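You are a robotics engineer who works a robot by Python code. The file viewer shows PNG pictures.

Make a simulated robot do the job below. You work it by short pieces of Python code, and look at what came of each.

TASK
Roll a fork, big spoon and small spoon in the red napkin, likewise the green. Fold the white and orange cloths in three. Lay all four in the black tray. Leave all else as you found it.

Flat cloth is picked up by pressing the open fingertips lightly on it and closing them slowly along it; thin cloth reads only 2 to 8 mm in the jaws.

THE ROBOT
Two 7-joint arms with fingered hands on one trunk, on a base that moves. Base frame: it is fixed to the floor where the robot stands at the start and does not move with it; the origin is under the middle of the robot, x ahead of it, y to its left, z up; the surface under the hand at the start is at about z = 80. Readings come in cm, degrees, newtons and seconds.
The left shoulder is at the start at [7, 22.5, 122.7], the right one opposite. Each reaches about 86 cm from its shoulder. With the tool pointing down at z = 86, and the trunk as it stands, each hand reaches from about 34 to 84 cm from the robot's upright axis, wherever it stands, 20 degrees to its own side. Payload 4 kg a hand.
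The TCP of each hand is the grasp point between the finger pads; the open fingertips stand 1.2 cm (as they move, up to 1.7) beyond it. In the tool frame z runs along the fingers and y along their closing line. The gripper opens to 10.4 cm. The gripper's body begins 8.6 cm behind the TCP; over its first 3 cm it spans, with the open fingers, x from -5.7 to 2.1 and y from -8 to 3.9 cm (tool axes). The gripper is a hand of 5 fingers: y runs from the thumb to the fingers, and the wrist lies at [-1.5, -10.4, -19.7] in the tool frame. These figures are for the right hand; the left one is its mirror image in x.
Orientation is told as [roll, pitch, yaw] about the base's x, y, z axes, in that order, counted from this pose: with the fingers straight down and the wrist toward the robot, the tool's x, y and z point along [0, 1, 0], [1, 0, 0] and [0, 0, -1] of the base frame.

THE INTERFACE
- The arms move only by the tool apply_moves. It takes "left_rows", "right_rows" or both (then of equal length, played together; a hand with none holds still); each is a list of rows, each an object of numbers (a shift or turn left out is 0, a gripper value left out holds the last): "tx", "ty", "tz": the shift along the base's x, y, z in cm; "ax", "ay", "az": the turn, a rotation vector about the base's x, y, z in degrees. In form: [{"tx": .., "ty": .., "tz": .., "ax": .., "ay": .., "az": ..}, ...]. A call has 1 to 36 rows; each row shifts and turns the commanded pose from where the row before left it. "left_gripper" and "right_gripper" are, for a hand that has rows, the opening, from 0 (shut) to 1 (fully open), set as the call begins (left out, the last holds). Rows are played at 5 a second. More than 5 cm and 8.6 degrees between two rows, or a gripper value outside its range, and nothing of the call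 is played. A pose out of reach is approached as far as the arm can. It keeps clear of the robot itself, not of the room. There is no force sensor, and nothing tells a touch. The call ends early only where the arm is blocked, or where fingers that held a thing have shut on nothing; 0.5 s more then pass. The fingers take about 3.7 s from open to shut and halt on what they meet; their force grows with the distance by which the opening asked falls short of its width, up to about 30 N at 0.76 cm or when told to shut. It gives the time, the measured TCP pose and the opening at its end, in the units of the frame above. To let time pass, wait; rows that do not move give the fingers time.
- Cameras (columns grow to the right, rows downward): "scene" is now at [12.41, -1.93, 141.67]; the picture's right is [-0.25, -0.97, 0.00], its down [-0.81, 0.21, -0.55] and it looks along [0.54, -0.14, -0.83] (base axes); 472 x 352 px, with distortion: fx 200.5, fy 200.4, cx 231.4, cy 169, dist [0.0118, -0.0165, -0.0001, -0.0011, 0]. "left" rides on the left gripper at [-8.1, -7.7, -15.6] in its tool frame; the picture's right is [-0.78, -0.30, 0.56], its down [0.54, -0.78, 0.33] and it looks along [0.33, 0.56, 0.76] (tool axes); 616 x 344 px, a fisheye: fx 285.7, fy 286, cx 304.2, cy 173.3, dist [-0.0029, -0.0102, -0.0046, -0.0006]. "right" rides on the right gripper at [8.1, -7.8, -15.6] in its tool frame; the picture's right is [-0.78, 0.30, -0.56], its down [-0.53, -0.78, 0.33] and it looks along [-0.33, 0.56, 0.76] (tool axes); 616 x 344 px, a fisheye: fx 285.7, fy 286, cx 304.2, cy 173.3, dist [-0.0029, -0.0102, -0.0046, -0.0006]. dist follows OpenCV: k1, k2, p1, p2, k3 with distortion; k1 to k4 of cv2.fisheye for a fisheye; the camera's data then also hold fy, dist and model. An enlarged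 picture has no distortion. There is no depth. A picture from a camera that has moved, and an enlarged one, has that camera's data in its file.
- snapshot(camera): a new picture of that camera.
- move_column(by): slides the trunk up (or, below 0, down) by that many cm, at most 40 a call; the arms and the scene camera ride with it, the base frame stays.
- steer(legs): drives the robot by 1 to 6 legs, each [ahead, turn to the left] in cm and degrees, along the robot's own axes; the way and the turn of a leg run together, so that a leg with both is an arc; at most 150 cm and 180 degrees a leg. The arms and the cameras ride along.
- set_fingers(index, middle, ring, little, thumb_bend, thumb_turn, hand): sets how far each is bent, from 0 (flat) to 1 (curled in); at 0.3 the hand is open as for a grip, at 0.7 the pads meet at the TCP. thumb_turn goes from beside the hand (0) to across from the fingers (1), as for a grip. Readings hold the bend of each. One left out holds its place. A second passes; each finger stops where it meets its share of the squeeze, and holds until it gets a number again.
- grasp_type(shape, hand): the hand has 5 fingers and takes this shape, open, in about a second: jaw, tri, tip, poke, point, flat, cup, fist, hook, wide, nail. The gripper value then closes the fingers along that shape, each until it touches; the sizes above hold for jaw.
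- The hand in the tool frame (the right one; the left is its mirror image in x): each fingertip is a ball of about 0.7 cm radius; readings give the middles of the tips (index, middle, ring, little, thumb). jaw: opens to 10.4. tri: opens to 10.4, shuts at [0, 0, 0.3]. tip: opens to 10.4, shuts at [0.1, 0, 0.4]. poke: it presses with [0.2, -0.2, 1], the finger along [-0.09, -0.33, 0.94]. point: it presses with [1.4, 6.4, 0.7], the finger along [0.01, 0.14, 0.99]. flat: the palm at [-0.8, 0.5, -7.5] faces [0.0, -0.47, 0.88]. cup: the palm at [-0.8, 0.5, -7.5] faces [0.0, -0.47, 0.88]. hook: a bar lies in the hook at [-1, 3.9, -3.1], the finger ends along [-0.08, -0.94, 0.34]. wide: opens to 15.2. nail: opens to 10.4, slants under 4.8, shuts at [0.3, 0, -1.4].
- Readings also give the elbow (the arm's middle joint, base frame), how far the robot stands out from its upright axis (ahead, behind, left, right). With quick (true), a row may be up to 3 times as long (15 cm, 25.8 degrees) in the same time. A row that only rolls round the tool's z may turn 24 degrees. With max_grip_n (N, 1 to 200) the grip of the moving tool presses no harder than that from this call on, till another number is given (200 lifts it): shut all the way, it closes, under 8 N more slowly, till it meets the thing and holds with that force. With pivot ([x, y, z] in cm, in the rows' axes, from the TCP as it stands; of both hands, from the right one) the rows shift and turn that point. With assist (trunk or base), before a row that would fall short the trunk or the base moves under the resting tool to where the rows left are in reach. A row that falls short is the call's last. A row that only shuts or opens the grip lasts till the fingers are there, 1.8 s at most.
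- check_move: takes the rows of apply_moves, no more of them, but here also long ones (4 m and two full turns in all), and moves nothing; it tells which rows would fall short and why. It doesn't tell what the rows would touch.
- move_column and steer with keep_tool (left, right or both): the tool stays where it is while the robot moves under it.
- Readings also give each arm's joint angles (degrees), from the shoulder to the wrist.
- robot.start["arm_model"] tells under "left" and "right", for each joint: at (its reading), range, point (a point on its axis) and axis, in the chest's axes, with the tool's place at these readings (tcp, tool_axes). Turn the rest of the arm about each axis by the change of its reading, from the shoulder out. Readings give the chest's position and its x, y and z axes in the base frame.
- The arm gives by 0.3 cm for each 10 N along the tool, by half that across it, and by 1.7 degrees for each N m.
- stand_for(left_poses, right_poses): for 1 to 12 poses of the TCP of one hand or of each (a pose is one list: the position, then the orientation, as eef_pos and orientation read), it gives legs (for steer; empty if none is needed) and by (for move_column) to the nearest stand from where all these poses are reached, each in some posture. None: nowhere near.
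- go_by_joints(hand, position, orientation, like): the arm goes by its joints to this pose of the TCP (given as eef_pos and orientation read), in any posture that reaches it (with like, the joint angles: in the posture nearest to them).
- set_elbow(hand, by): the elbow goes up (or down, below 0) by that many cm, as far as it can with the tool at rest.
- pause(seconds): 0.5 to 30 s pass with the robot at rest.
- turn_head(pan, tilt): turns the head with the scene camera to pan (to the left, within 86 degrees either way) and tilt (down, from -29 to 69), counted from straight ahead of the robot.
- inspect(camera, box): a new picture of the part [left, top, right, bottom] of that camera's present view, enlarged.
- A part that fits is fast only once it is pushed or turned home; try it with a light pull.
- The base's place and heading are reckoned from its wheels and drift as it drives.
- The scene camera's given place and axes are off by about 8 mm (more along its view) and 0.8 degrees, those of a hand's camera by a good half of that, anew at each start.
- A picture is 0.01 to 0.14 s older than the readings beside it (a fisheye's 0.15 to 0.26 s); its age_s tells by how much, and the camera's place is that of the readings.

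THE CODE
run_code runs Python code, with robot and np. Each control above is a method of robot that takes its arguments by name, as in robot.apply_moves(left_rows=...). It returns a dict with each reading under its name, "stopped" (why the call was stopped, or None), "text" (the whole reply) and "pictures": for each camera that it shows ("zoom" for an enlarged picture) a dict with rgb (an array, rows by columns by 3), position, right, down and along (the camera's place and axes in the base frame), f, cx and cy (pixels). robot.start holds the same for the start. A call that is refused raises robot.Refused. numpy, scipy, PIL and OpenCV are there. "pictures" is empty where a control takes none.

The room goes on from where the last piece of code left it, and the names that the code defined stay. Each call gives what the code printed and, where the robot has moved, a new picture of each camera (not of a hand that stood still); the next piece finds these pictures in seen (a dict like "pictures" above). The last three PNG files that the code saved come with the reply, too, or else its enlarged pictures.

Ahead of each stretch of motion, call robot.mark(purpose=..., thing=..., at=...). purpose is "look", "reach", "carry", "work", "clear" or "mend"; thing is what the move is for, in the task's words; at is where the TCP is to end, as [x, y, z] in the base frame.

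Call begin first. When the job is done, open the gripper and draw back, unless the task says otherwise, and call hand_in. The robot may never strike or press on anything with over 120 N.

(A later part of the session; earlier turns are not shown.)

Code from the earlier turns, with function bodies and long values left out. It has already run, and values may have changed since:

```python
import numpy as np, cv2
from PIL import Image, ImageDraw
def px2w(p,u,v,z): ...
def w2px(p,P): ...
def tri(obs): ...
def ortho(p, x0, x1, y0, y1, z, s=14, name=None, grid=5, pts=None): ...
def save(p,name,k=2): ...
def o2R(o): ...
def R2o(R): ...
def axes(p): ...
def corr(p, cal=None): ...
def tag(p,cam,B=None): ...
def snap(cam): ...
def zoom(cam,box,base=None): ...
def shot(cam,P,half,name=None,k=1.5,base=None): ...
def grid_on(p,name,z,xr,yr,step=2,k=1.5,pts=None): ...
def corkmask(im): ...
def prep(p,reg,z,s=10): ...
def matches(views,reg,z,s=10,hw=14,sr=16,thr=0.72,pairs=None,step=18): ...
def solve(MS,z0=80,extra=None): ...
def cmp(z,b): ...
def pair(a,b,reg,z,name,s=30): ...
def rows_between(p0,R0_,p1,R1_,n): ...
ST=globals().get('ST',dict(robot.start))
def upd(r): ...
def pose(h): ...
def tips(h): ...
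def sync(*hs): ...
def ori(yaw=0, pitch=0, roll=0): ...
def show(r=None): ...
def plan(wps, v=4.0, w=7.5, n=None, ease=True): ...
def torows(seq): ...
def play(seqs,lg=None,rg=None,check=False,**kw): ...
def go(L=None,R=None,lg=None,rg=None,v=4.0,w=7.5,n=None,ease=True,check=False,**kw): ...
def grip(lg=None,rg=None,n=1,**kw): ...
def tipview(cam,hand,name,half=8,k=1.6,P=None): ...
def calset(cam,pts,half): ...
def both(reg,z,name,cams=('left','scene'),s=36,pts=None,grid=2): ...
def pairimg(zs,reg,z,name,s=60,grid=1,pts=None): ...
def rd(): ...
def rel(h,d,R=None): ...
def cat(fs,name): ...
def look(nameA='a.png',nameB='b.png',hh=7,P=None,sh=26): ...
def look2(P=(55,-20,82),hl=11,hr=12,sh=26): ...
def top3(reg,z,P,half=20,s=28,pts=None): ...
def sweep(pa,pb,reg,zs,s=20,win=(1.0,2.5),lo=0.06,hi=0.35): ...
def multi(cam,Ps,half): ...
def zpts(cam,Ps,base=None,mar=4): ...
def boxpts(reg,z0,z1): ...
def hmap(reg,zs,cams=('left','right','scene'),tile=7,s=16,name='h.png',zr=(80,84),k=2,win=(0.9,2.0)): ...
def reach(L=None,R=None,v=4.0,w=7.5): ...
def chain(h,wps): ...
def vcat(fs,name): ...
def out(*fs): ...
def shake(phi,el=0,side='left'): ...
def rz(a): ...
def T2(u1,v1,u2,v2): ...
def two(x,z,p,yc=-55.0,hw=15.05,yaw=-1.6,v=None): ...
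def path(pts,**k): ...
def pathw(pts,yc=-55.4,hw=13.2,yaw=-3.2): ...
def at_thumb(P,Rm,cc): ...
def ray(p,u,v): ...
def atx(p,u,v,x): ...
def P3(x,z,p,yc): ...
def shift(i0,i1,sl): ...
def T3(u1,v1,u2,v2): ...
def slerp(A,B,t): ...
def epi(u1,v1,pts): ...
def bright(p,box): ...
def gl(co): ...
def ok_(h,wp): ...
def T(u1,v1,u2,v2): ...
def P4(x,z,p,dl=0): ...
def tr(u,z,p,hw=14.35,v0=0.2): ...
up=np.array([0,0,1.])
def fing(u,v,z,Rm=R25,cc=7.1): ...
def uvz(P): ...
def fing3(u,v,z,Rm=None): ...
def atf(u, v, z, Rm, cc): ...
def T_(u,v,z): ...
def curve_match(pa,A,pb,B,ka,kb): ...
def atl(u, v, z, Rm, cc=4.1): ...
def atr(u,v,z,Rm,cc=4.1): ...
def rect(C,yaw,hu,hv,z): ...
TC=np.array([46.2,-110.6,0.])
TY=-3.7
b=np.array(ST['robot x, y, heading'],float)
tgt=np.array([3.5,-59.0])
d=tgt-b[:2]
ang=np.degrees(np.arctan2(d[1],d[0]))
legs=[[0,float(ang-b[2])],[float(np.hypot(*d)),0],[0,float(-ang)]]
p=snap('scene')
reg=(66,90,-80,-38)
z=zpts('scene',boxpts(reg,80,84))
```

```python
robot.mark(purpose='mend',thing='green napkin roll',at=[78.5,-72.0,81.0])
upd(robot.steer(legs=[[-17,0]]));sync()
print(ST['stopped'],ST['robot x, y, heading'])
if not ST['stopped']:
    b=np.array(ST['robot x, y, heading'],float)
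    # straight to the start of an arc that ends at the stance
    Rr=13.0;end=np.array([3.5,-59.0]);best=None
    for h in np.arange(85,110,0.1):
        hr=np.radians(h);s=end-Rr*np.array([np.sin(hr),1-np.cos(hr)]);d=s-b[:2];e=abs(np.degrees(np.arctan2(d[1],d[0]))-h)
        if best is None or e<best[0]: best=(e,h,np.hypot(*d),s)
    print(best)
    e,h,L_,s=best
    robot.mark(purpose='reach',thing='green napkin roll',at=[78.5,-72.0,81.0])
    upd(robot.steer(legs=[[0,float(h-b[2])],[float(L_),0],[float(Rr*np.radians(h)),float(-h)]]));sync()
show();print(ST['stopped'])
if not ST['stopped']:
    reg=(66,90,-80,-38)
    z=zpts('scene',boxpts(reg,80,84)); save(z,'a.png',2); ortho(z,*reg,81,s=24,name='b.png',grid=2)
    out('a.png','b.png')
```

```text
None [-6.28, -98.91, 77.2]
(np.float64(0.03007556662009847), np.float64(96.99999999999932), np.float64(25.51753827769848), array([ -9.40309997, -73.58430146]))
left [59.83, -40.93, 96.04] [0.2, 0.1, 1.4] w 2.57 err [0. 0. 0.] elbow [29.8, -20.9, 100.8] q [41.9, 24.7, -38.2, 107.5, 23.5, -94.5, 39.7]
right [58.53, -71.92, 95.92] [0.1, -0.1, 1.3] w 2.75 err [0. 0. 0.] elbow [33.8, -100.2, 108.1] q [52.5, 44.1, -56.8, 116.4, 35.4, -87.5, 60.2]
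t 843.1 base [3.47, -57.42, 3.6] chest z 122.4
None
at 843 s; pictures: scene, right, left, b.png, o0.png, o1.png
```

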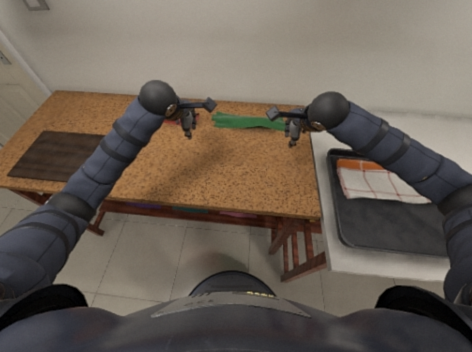

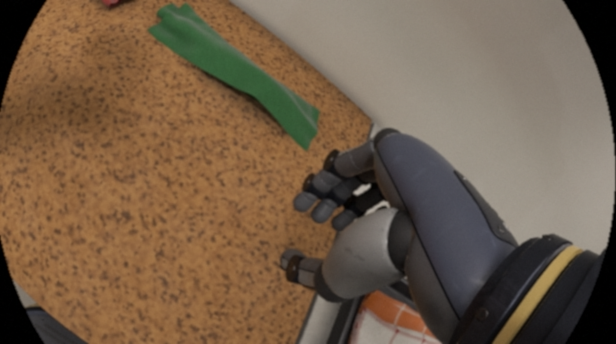

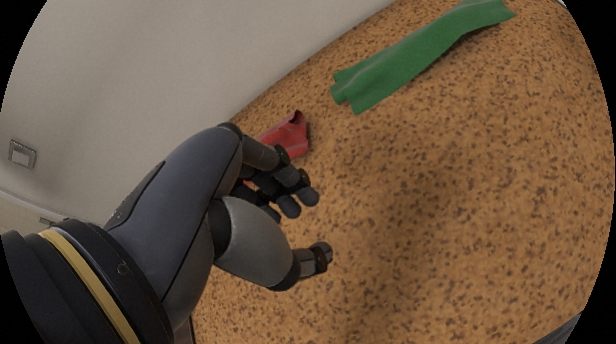

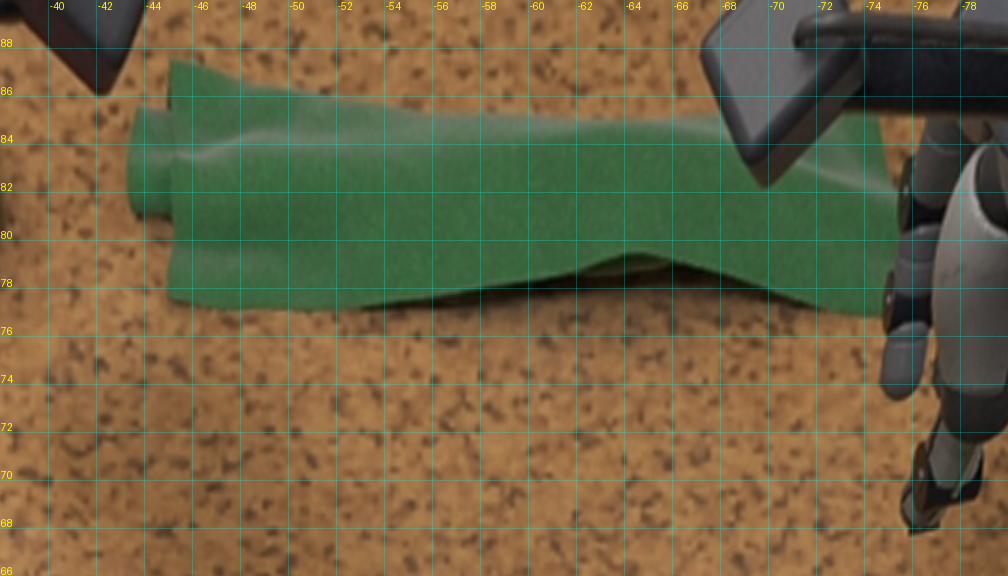

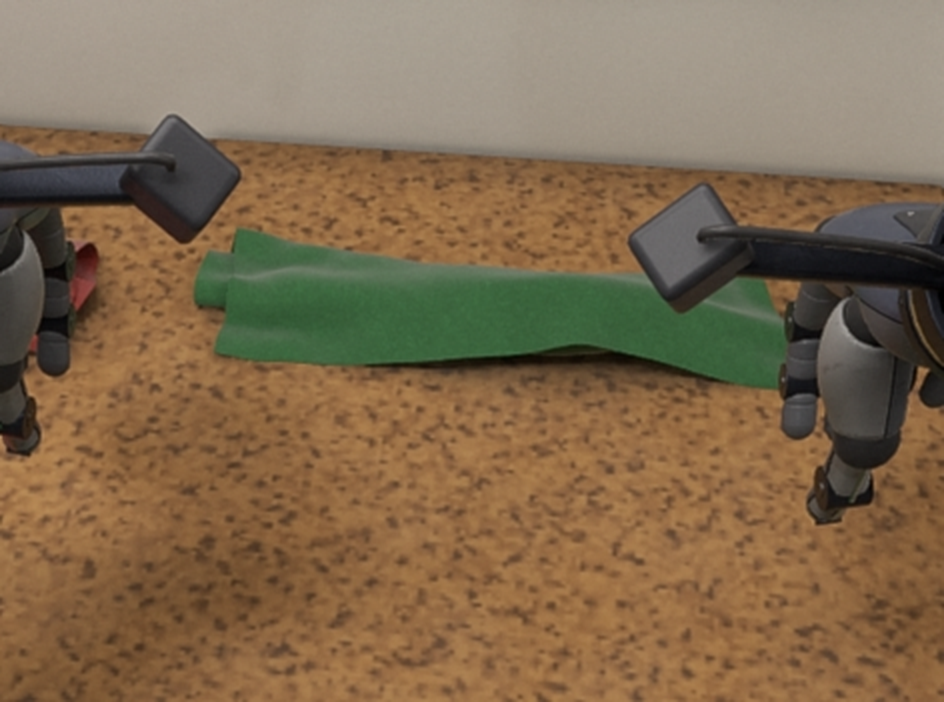

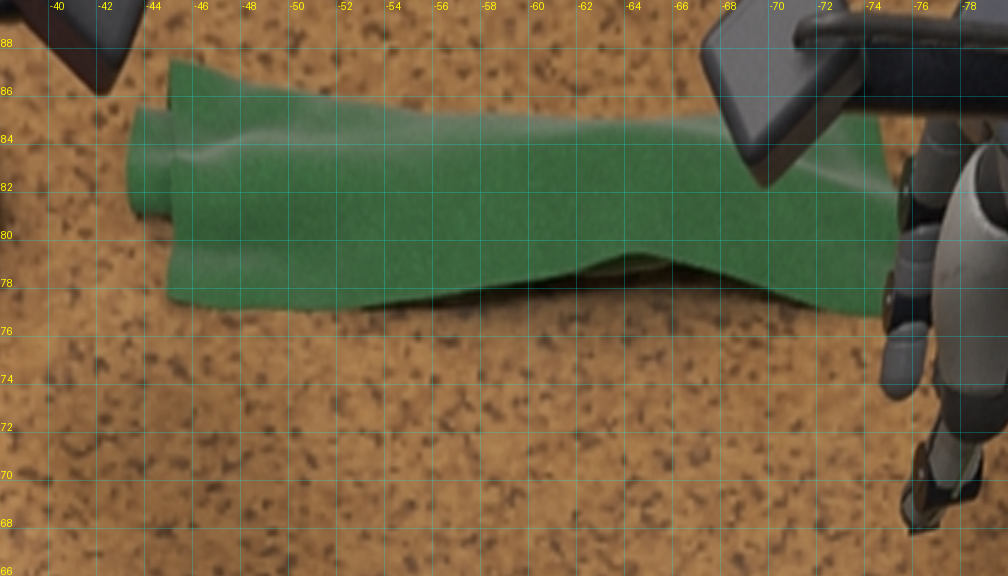

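```python
p=snap('scene')
zz=zoom('scene',[255,200,365,300]); save(zz,'a.png',1.6)
print(zz['rgb'].shape)
reg=(72,92,-80,-39)
zr_=zpts('right',boxpts(reg,80,84)); zl_=zpts('left',boxpts(reg,80,84))
ortho(zr_,*reg,81,s=24,name='t0.png',grid=2);ortho(zl_,*reg,81,s=24,name='t1.png',grid=2)
A=Image.open('t0.png');B=Image.open('t1.png');I=Image.new('RGB',(A.width,A.height*2));I.paste(A,(0,0));I.paste(B,(0,A.height));I.save('b.png')
print('corner',px2w(p,331,269,80).round(1),'foot',px2w(p,282,280,0).round(1),px2w(p,281,275,0).round(1))
cat([Image.fromarray(zl_['rgb']),Image.fromarray(zr_['rgb'])],'c.png')
out('a.png','b.png','c.png')
```

```text
(351, 472, 3)
corner [ 25.4 -84.1  80. ] foot [ 29.6 -87.2   0. ] [ 32.3 -86.8   0. ]
at 843 s; pictures: o0.png, o1.png, o2.png
```

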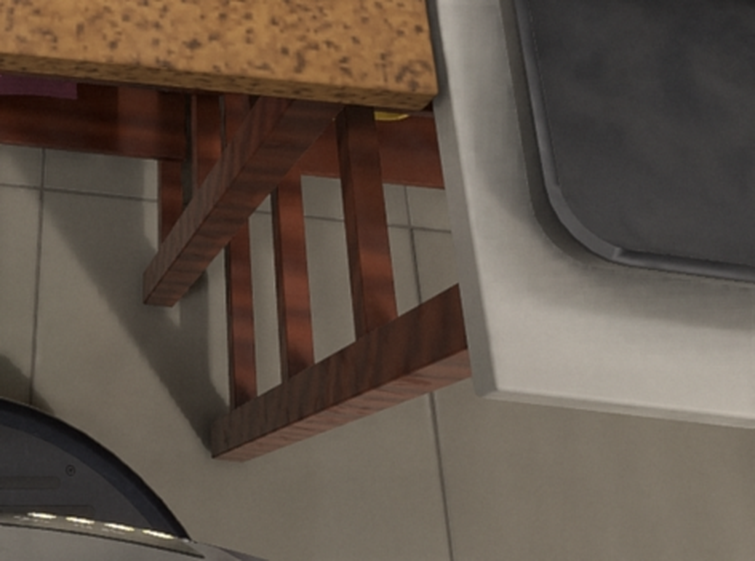

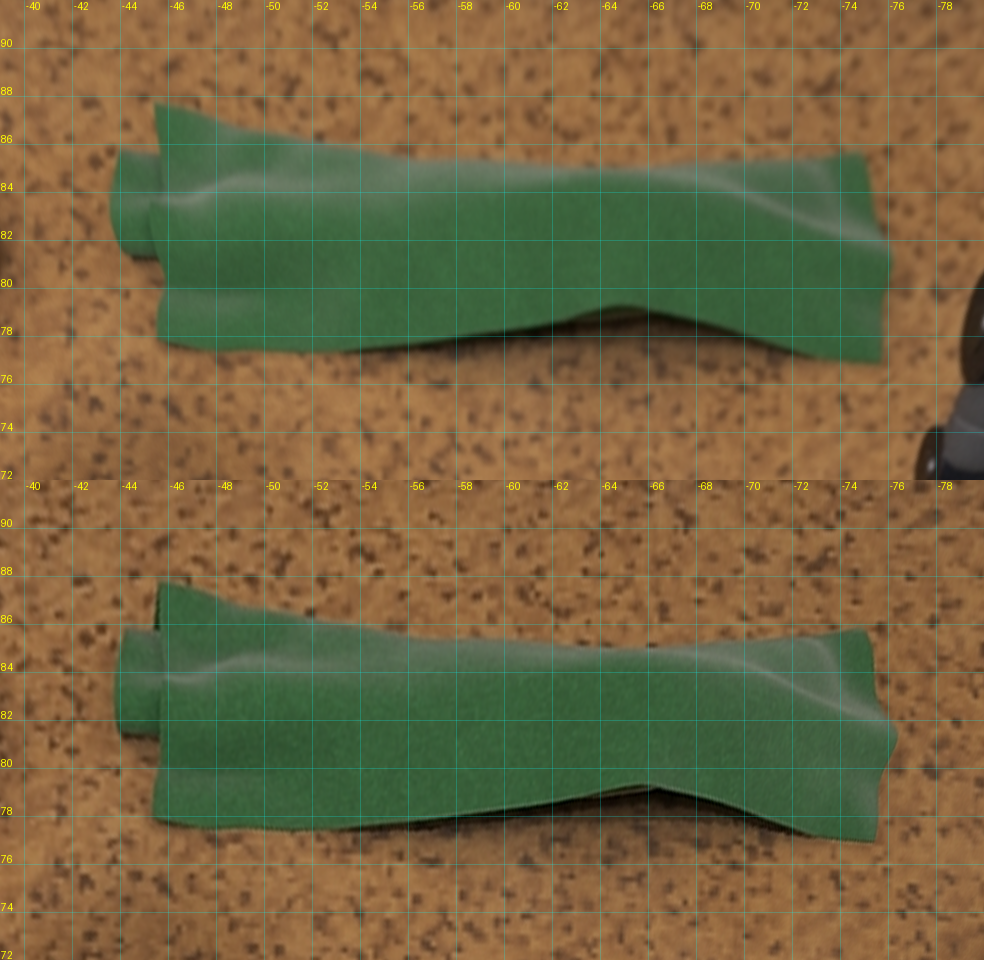

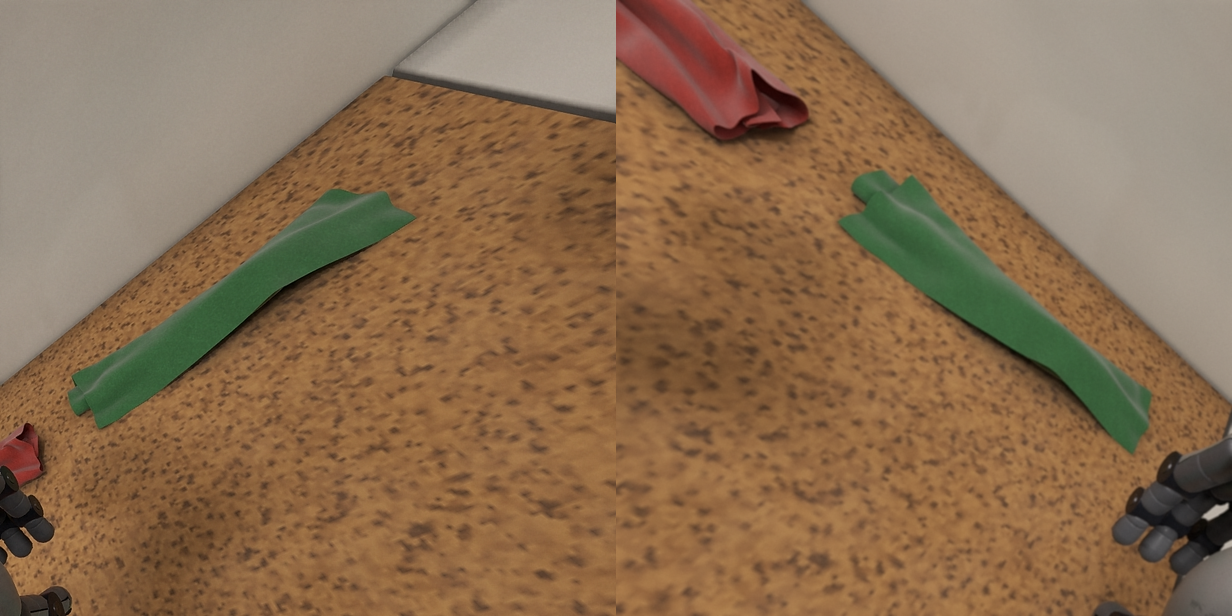

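```python
for dx in (0,2,4,6):
  for pt in (0,-5):
    Rl=ori(-1,pt,-4);Rr=ori(-1,pt,4)
    print(dx,pt,ok_('left',[(np.array([82.3-dx,-47.4,81.0]),Rl)]),ok_('right',[(np.array([81.3-dx,-71.8,81.0]),Rr)]))
reg=(74,90,-79,-41)
H,Cq=hmap(reg,np.arange(79.6,84.51,0.15),name='h.png',zr=(80,84),k=2)
out('h.png')
```

```text
0 0 False True
0 -5 False True
2 0 False True
2 -5 True True
4 0 True True
4 -5 True True
6 0 True True
6 -5 True True
at 843 s; pictures: scene, h.png, o0.png
```

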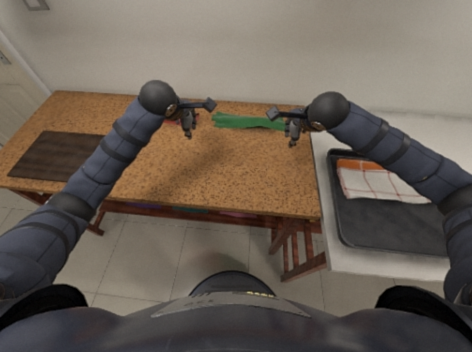

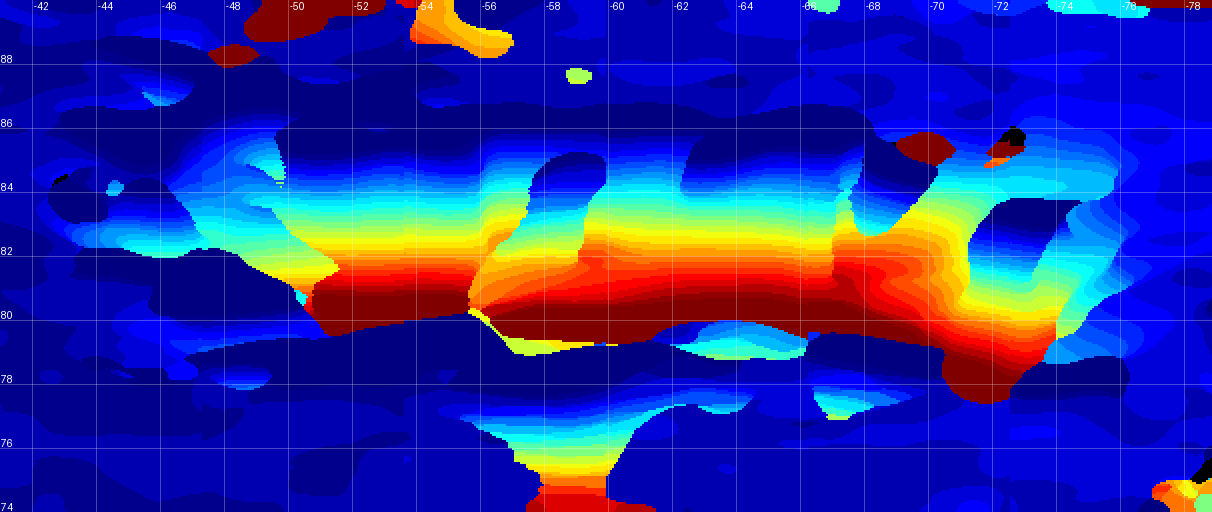

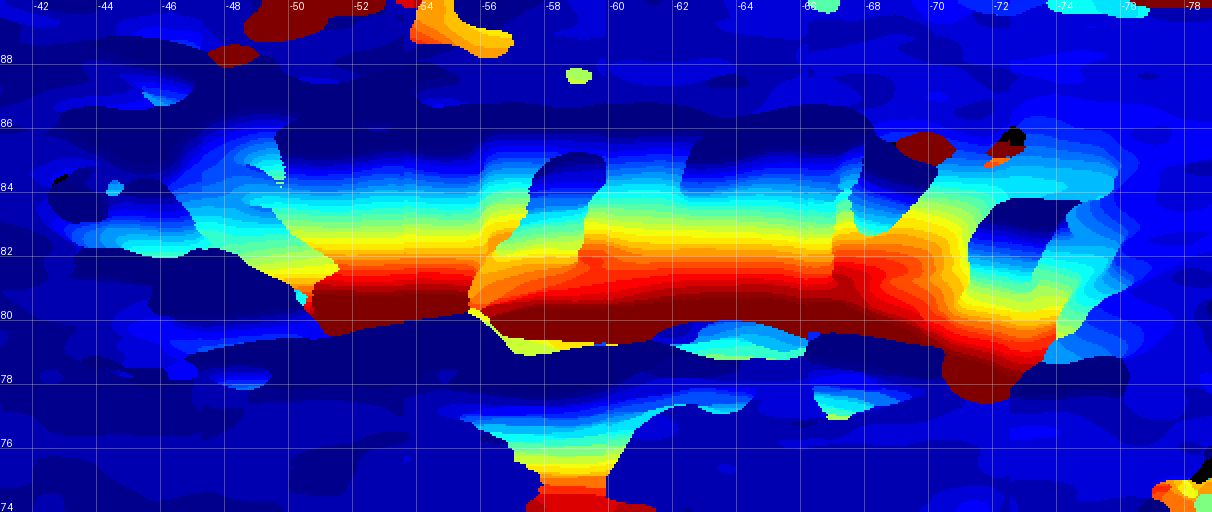

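```python
robot.mark(purpose='reach',thing='green napkin roll',at=[81.3,-71.8,81.0])
upd(robot.steer(legs=[[5.0,-4.0]]));sync();print(ST['stopped'],ST['robot x, y, heading'])
Rl=ori(-1,0,-3);Rr=ori(-1,0,3)
Lw=[(np.array([81.0,-47.0,87.0]),Rl)];Rw=[(np.array([80.2,-72.0,87.0]),Rr)]
if reach(L=Lw,R=Rw,v=3):
    go(L=Lw,R=Rw,lg=1.0,rg=1.0,v=2.5,max_grip_n=25)
    rd();show()
    reg=(72,92,-80,-39)
    zr_=zpts('right',boxpts(reg,80,84)); zl_=zpts('left',boxpts(reg,80,84))
    ortho(zr_,*reg,80.8,s=24,name='t0.png',grid=2);ortho(zl_,*reg,80.8,s=24,name='t1.png',grid=2)
    A=Image.open('t0.png');B=Image.open('t1.png');I=Image.new('RGB',(A.width,A.height*2));I.paste(A,(0,0));I.paste(B,(0,A.height));I.save('b.png')
    H,Cq=hmap((74,90,-79,-41),np.arange(79.6,84.51,0.15),name='h.png',zr=(80,84),k=2)
    print(tips('left').round(2),tips('right').round(2))
    out('b.png','h.png')
```

```text
None [8.32, -57.54, 0.1]
8 rows ok
left [80.97, -47.07, 87.02] [-2.7, 0.1, -1.2] w 9.83 err [-0.03 -0.07  0.02] elbow [42.6, -31.2, 103.6] q [52.5, 9.5, -39.9, 58.5, 21.4, -64.6, 29.5]
right [80.22, -72.05, 87.0] [2.8, 0.2, -0.9] w 9.61 err [ 0.02 -0.05  0.  ] elbow [43.1, -90.2, 107.1] q [59.3, 20.4, -60.2, 62.6, 35.7, -60.3, 41.1]
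t 847.1 base [8.3, -57.54, 0.1] chest z 122.35
[[ 86.88 -47.74  86.72]
 [ 86.95 -46.16  86.56]
 [ 86.96 -44.51  86.9 ]
 [ 86.71 -42.76  88.68]
 [ 75.04 -46.96  86.85]] [[ 86.13 -71.55  86.68]
 [ 86.07 -73.23  86.44]
 [ 86.05 -74.91  86.83]
 [ 85.91 -76.55  88.65]
 [ 74.31 -71.91  86.74]]
at 865 s; pictures: scene, right, left, h.png, o0.png, o1.png
```

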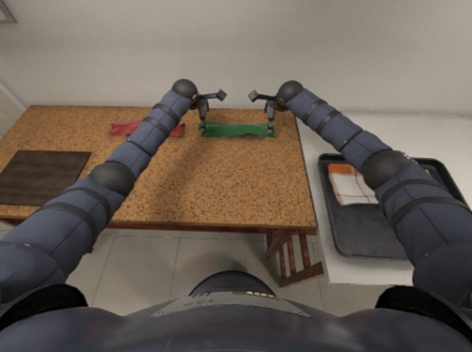

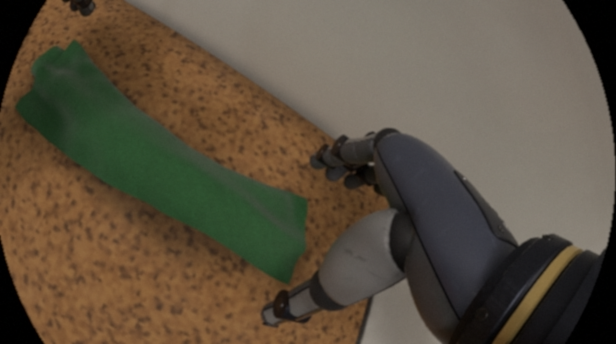

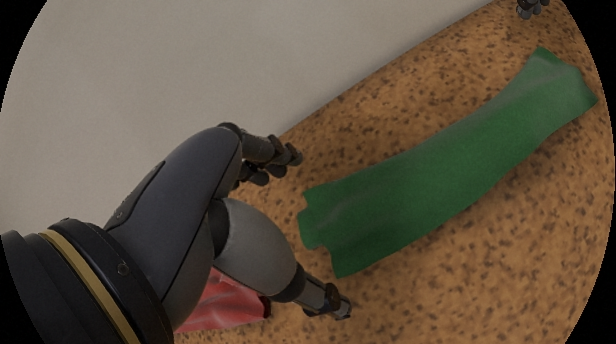

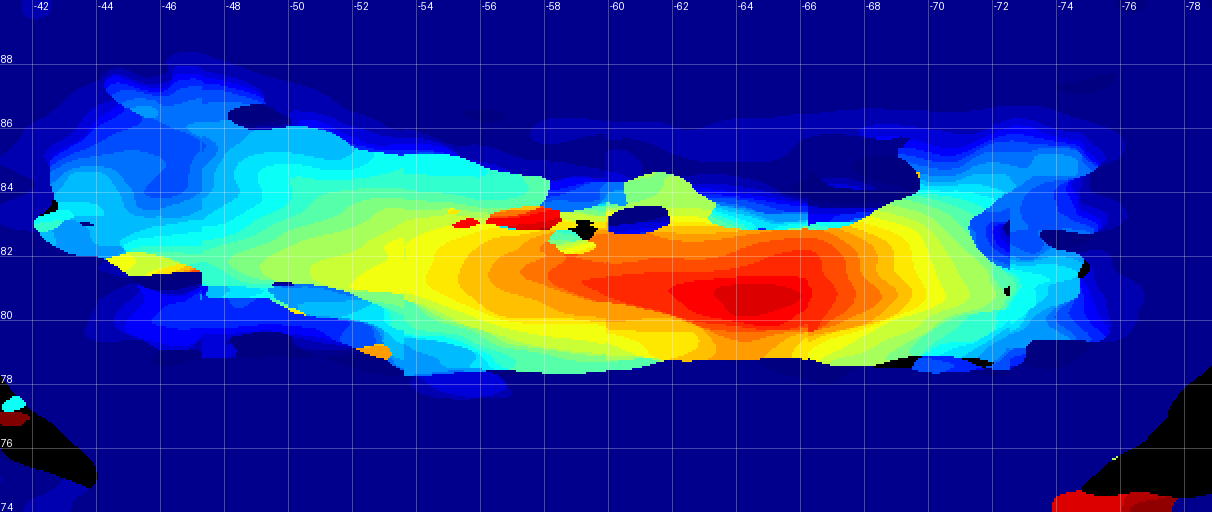

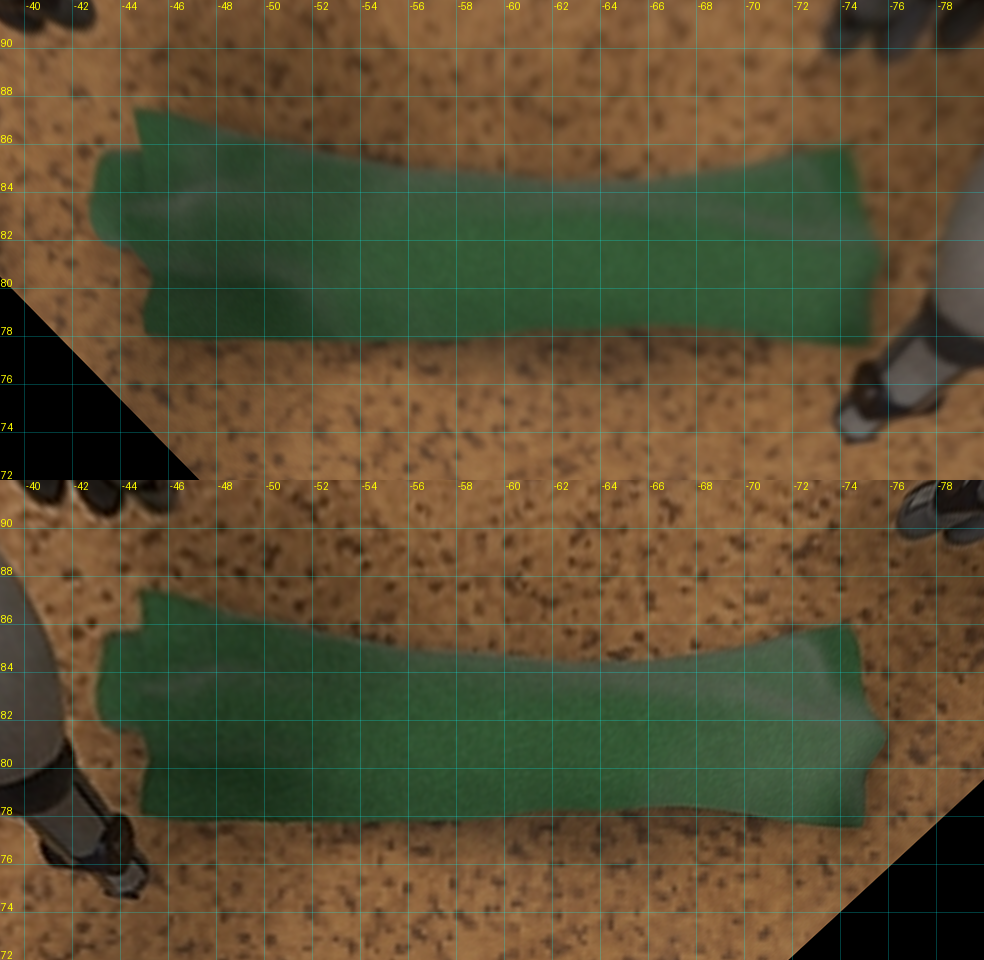

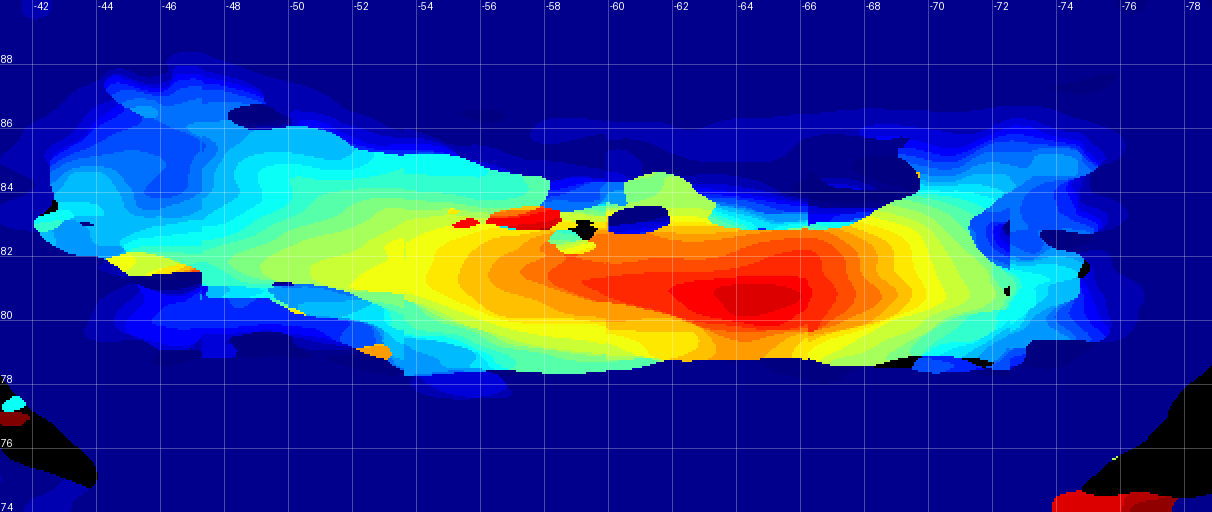

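```python
Rl=ori(-1,-0.8,-3);Rr=ori(-1,-0.8,3)
PL=np.array([82.55,-46.6,81.08]);PR=np.array([81.7,-71.2,81.08])
Lw=[(PL+up*2.5,Rl),(PL,Rl,0.8)];Rw=[(PR+up*2.5,Rr),(PR,Rr,0.8)]
if reach(L=Lw+[(PL+[0.7,0,0],Rl)],R=Rw+[(PR,Rr)],v=2):
    robot.mark(purpose='reach',thing='green napkin roll',at=[float(x) for x in PR])
    go(L=Lw,R=Rw,rg=0.9,v=2)
    print(tips('left').round(2),tips('right').round(2))
    go(L=[(PL+[0.6,0,0],Rl)],R=[(PR+[0.3,0,0],Rr)],lg=0.42,rg=0.42,n=11,ease=False)
    rd();a,b,c=look(P=np.array([82,-59,81]),sh=20)
    print(tips('left').round(2),tips('right').round(2))
    out('a.png','b.png')
```

```text
7 rows ok
[[ 88.48 -47.32  80.94]
 [ 88.56 -45.74  80.77]
 [ 88.57 -44.09  81.1 ]
 [ 88.29 -42.32  82.86]
 [ 76.64 -46.55  80.88]] [[ 87.12 -70.63  80.87]
 [ 87.12 -72.38  80.83]
 [ 87.03 -74.13  81.16]
 [ 87.06 -75.67  82.74]
 [ 76.27 -71.15  80.77]]
[[ 84.46 -47.34  80.79]
 [ 84.66 -45.66  80.77]
 [ 84.08 -43.97  81.05]
 [ 84.37 -42.41  82.11]
 [ 81.06 -46.64  80.89]] [[ 83.28 -70.58  80.82]
 [ 83.63 -72.29  80.83]
 [ 82.99 -73.96  81.14]
 [ 83.13 -75.54  82.2 ]
 [ 80.   -71.21  80.95]]
at 873 s; pictures: scene, right, left, b.png, o0.png, o1.png
```

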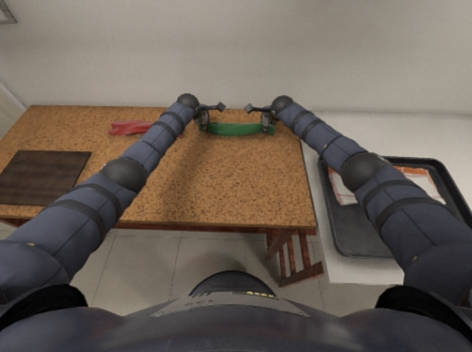

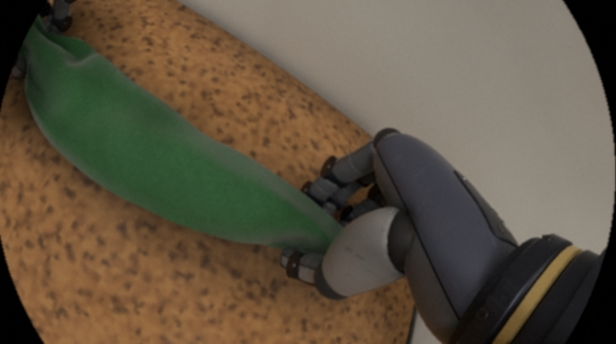

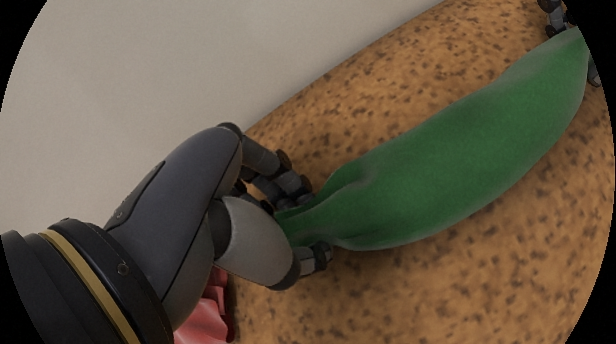

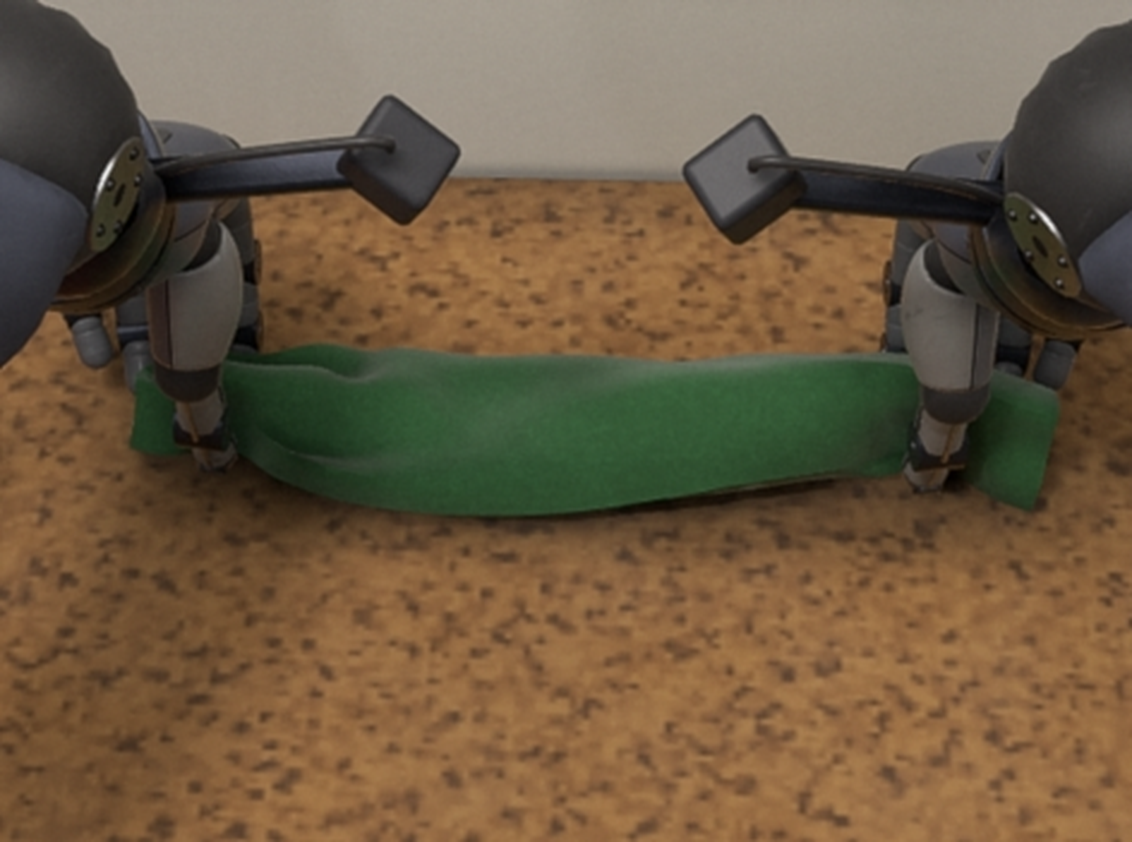

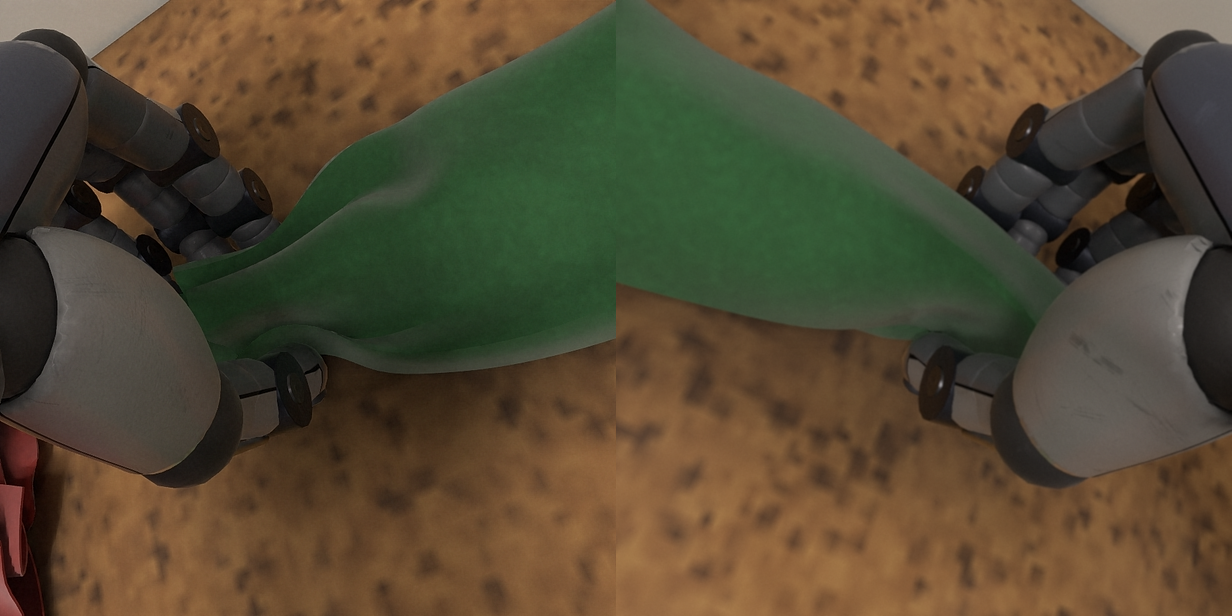

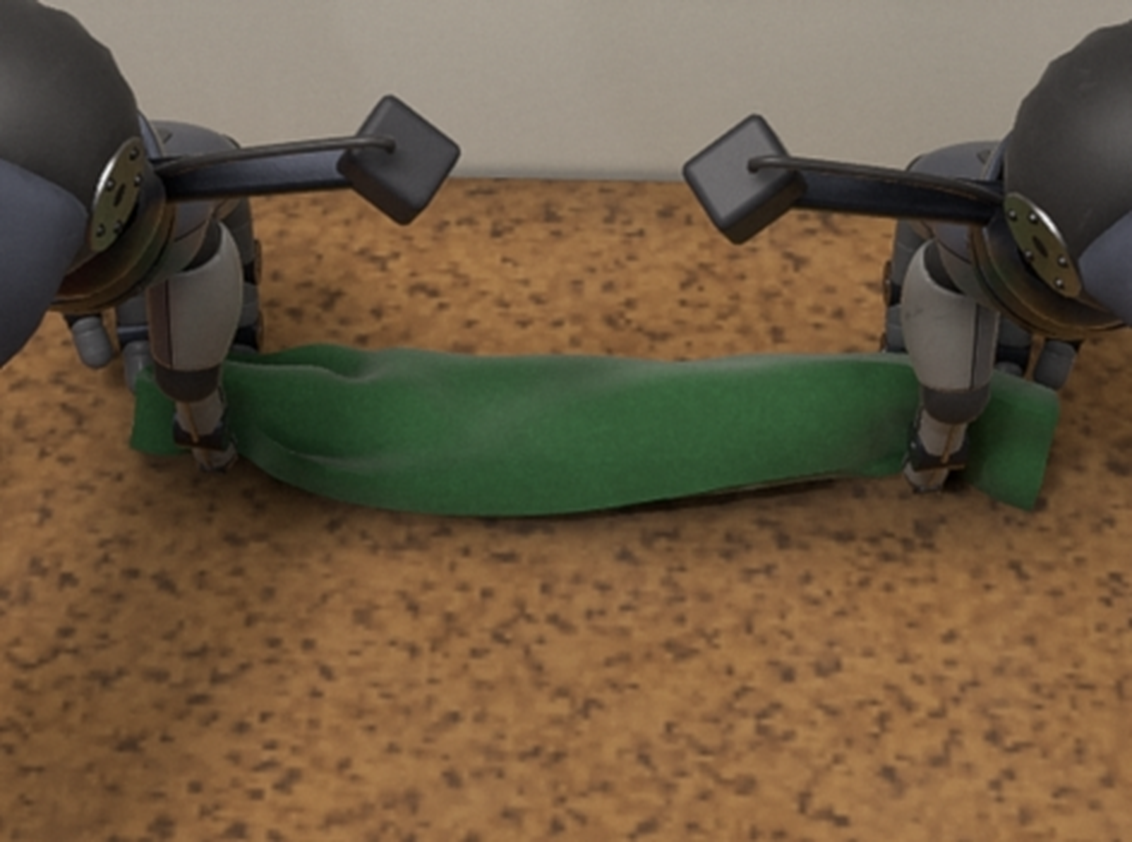

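```python
grip(lg=0.0,rg=0.0,n=1,max_grip_n=22)
print(ST['left_fingertips'],ST['right_fingertips'],ST['left_gripper_width'],ST['right_gripper_width'])
pl=pose('left')[0];pr=pose('right')[0]
robot.mark(purpose='carry',thing='green napkin roll',at=[float(x) for x in pr+up*4])
go(L=[(pl+up*4,Rl)],R=[(pr+up*4,Rr)],v=0.8)
rd();a,b,c=look(P=np.array([82,-59,83]),sh=20,hh=8)
print(ST['left_fingertips'],ST['right_fingertips'],ST['left_gripper_width'],ST['right_gripper_width'])
out('a.png','b.png')
```

```text
[[-0.6, 1.04, 0.27], [1.06, 1.18, 0.3], [2.73, 0.8, 0.11], [4.3, 0.91, -1.18], [0.01, -0.66, 0.08]] [[0.67, 0.88, 0.27], [-1.05, 0.98, 0.37], [-2.79, 0.73, 0.1], [-4.33, 0.93, -1.17], [0.09, -0.63, -0.06]] 1.21 0.92
[[-0.42, 0.93, 0.45], [1.06, 0.73, 0.4], [2.79, 0.14, 0.04], [4.26, 0.26, -1.2], [-0.31, -0.62, 0.08]] [[1.29, 0.57, 0.33], [-1.2, 0.65, 0.29], [-2.81, -0.04, -0.04], [-4.3, 0.23, -1.22], [0.11, -0.44, 0.1]] 0.19 0.1
at 879 s; pictures: scene, right, left, b.png, o0.png, o1.png
```

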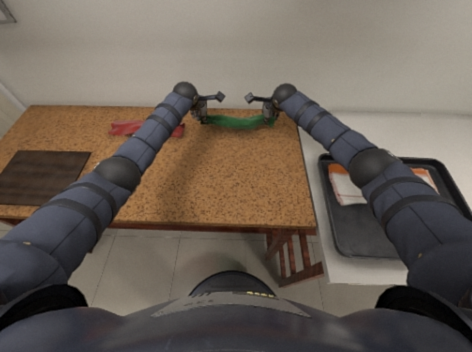

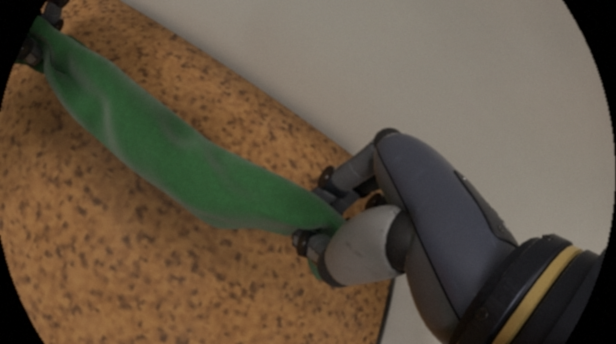

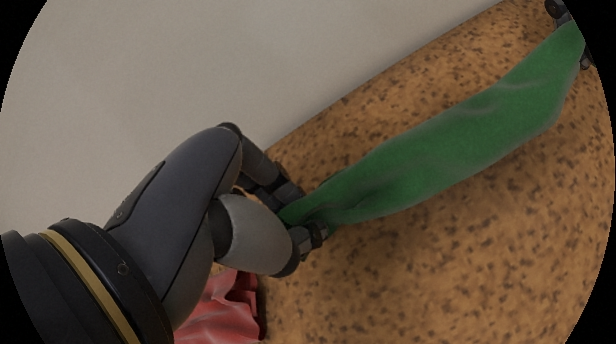

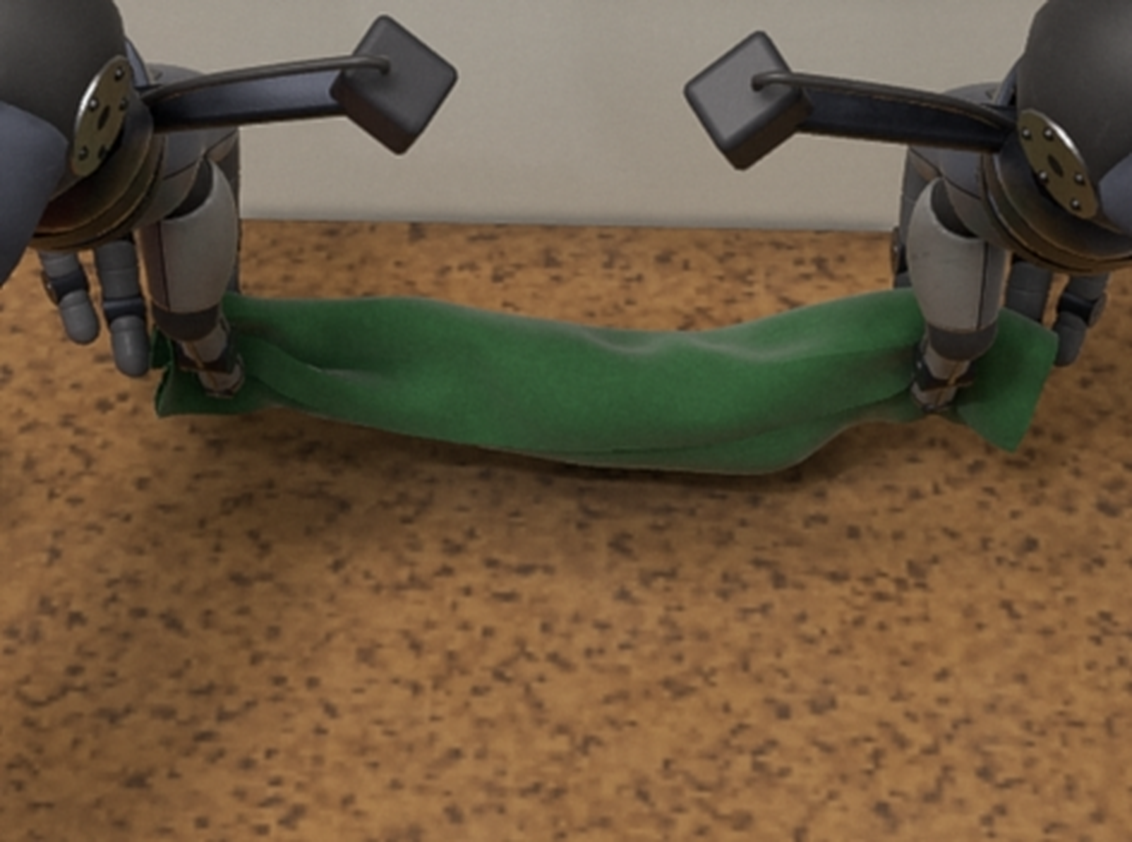

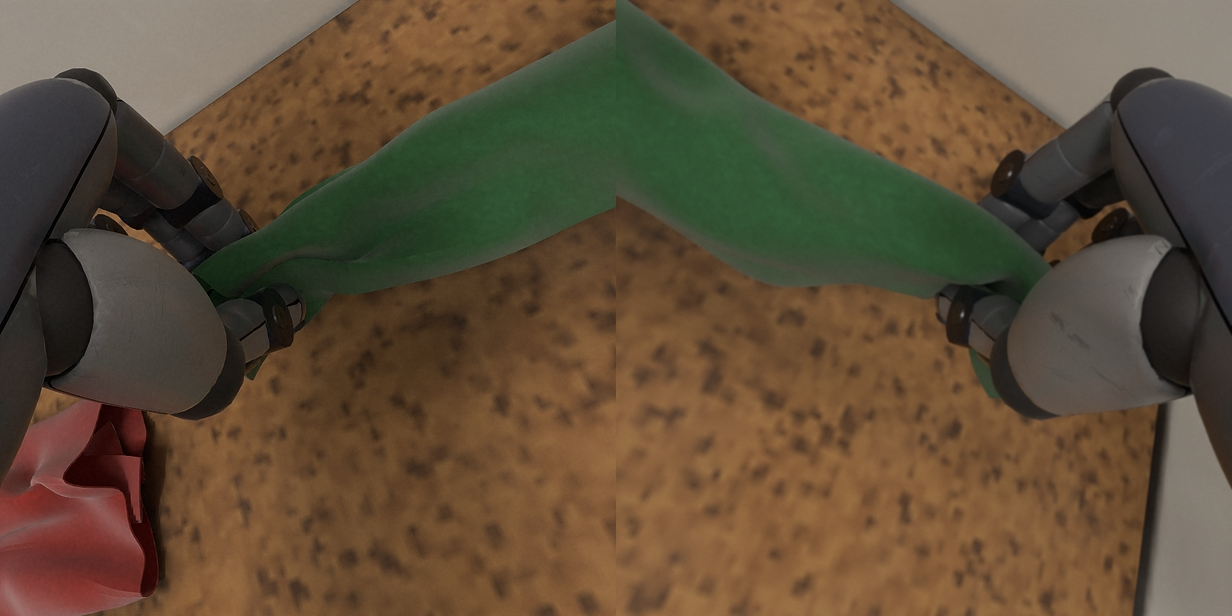

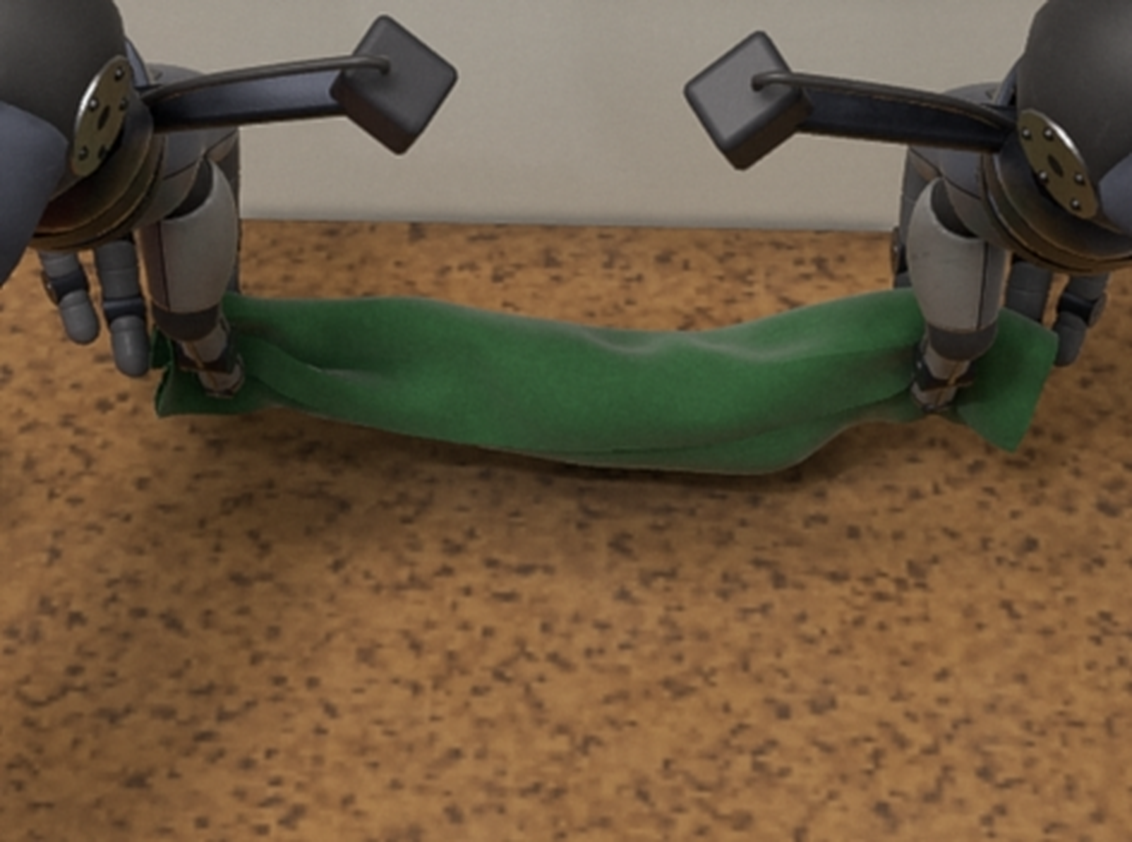

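```python
b=shot('scene',np.array([80.5,-63,82.5]),10,'b.png',2.2)
a=shot('left',np.array([80.5,-64,82.5]),9,'a.png',1.5)
H,Cq=hmap((74,90,-76,-43),np.arange(79.8,88.01,0.2),name='h.png',zr=(80,88),k=2)
show()
out('a.png','b.png','h.png')
```

```text
left [83.11, -46.73, 85.12] [-3.1, -0.7, -1.2] w 0.19 err [ 0.04 -0.1  -0.08] elbow [43.4, -32.8, 104.5] q [54.5, 6.6, -38.9, 48.3, 21.4, -57.4, 26.4]
right [82.04, -71.11, 85.22] [2.8, -0.6, -1.0] w 0.1 err [ 0.06  0.02 -0.01] elbow [43.8, -87.7, 106.8] q [59.4, 15.8, -59.3, 53.9, 34.1, -55.6, 38.8]
t 876.4 base [8.3, -57.54, 0.1] chest z 122.35
at 879 s; pictures: o0.png, o1.png, o2.png
```

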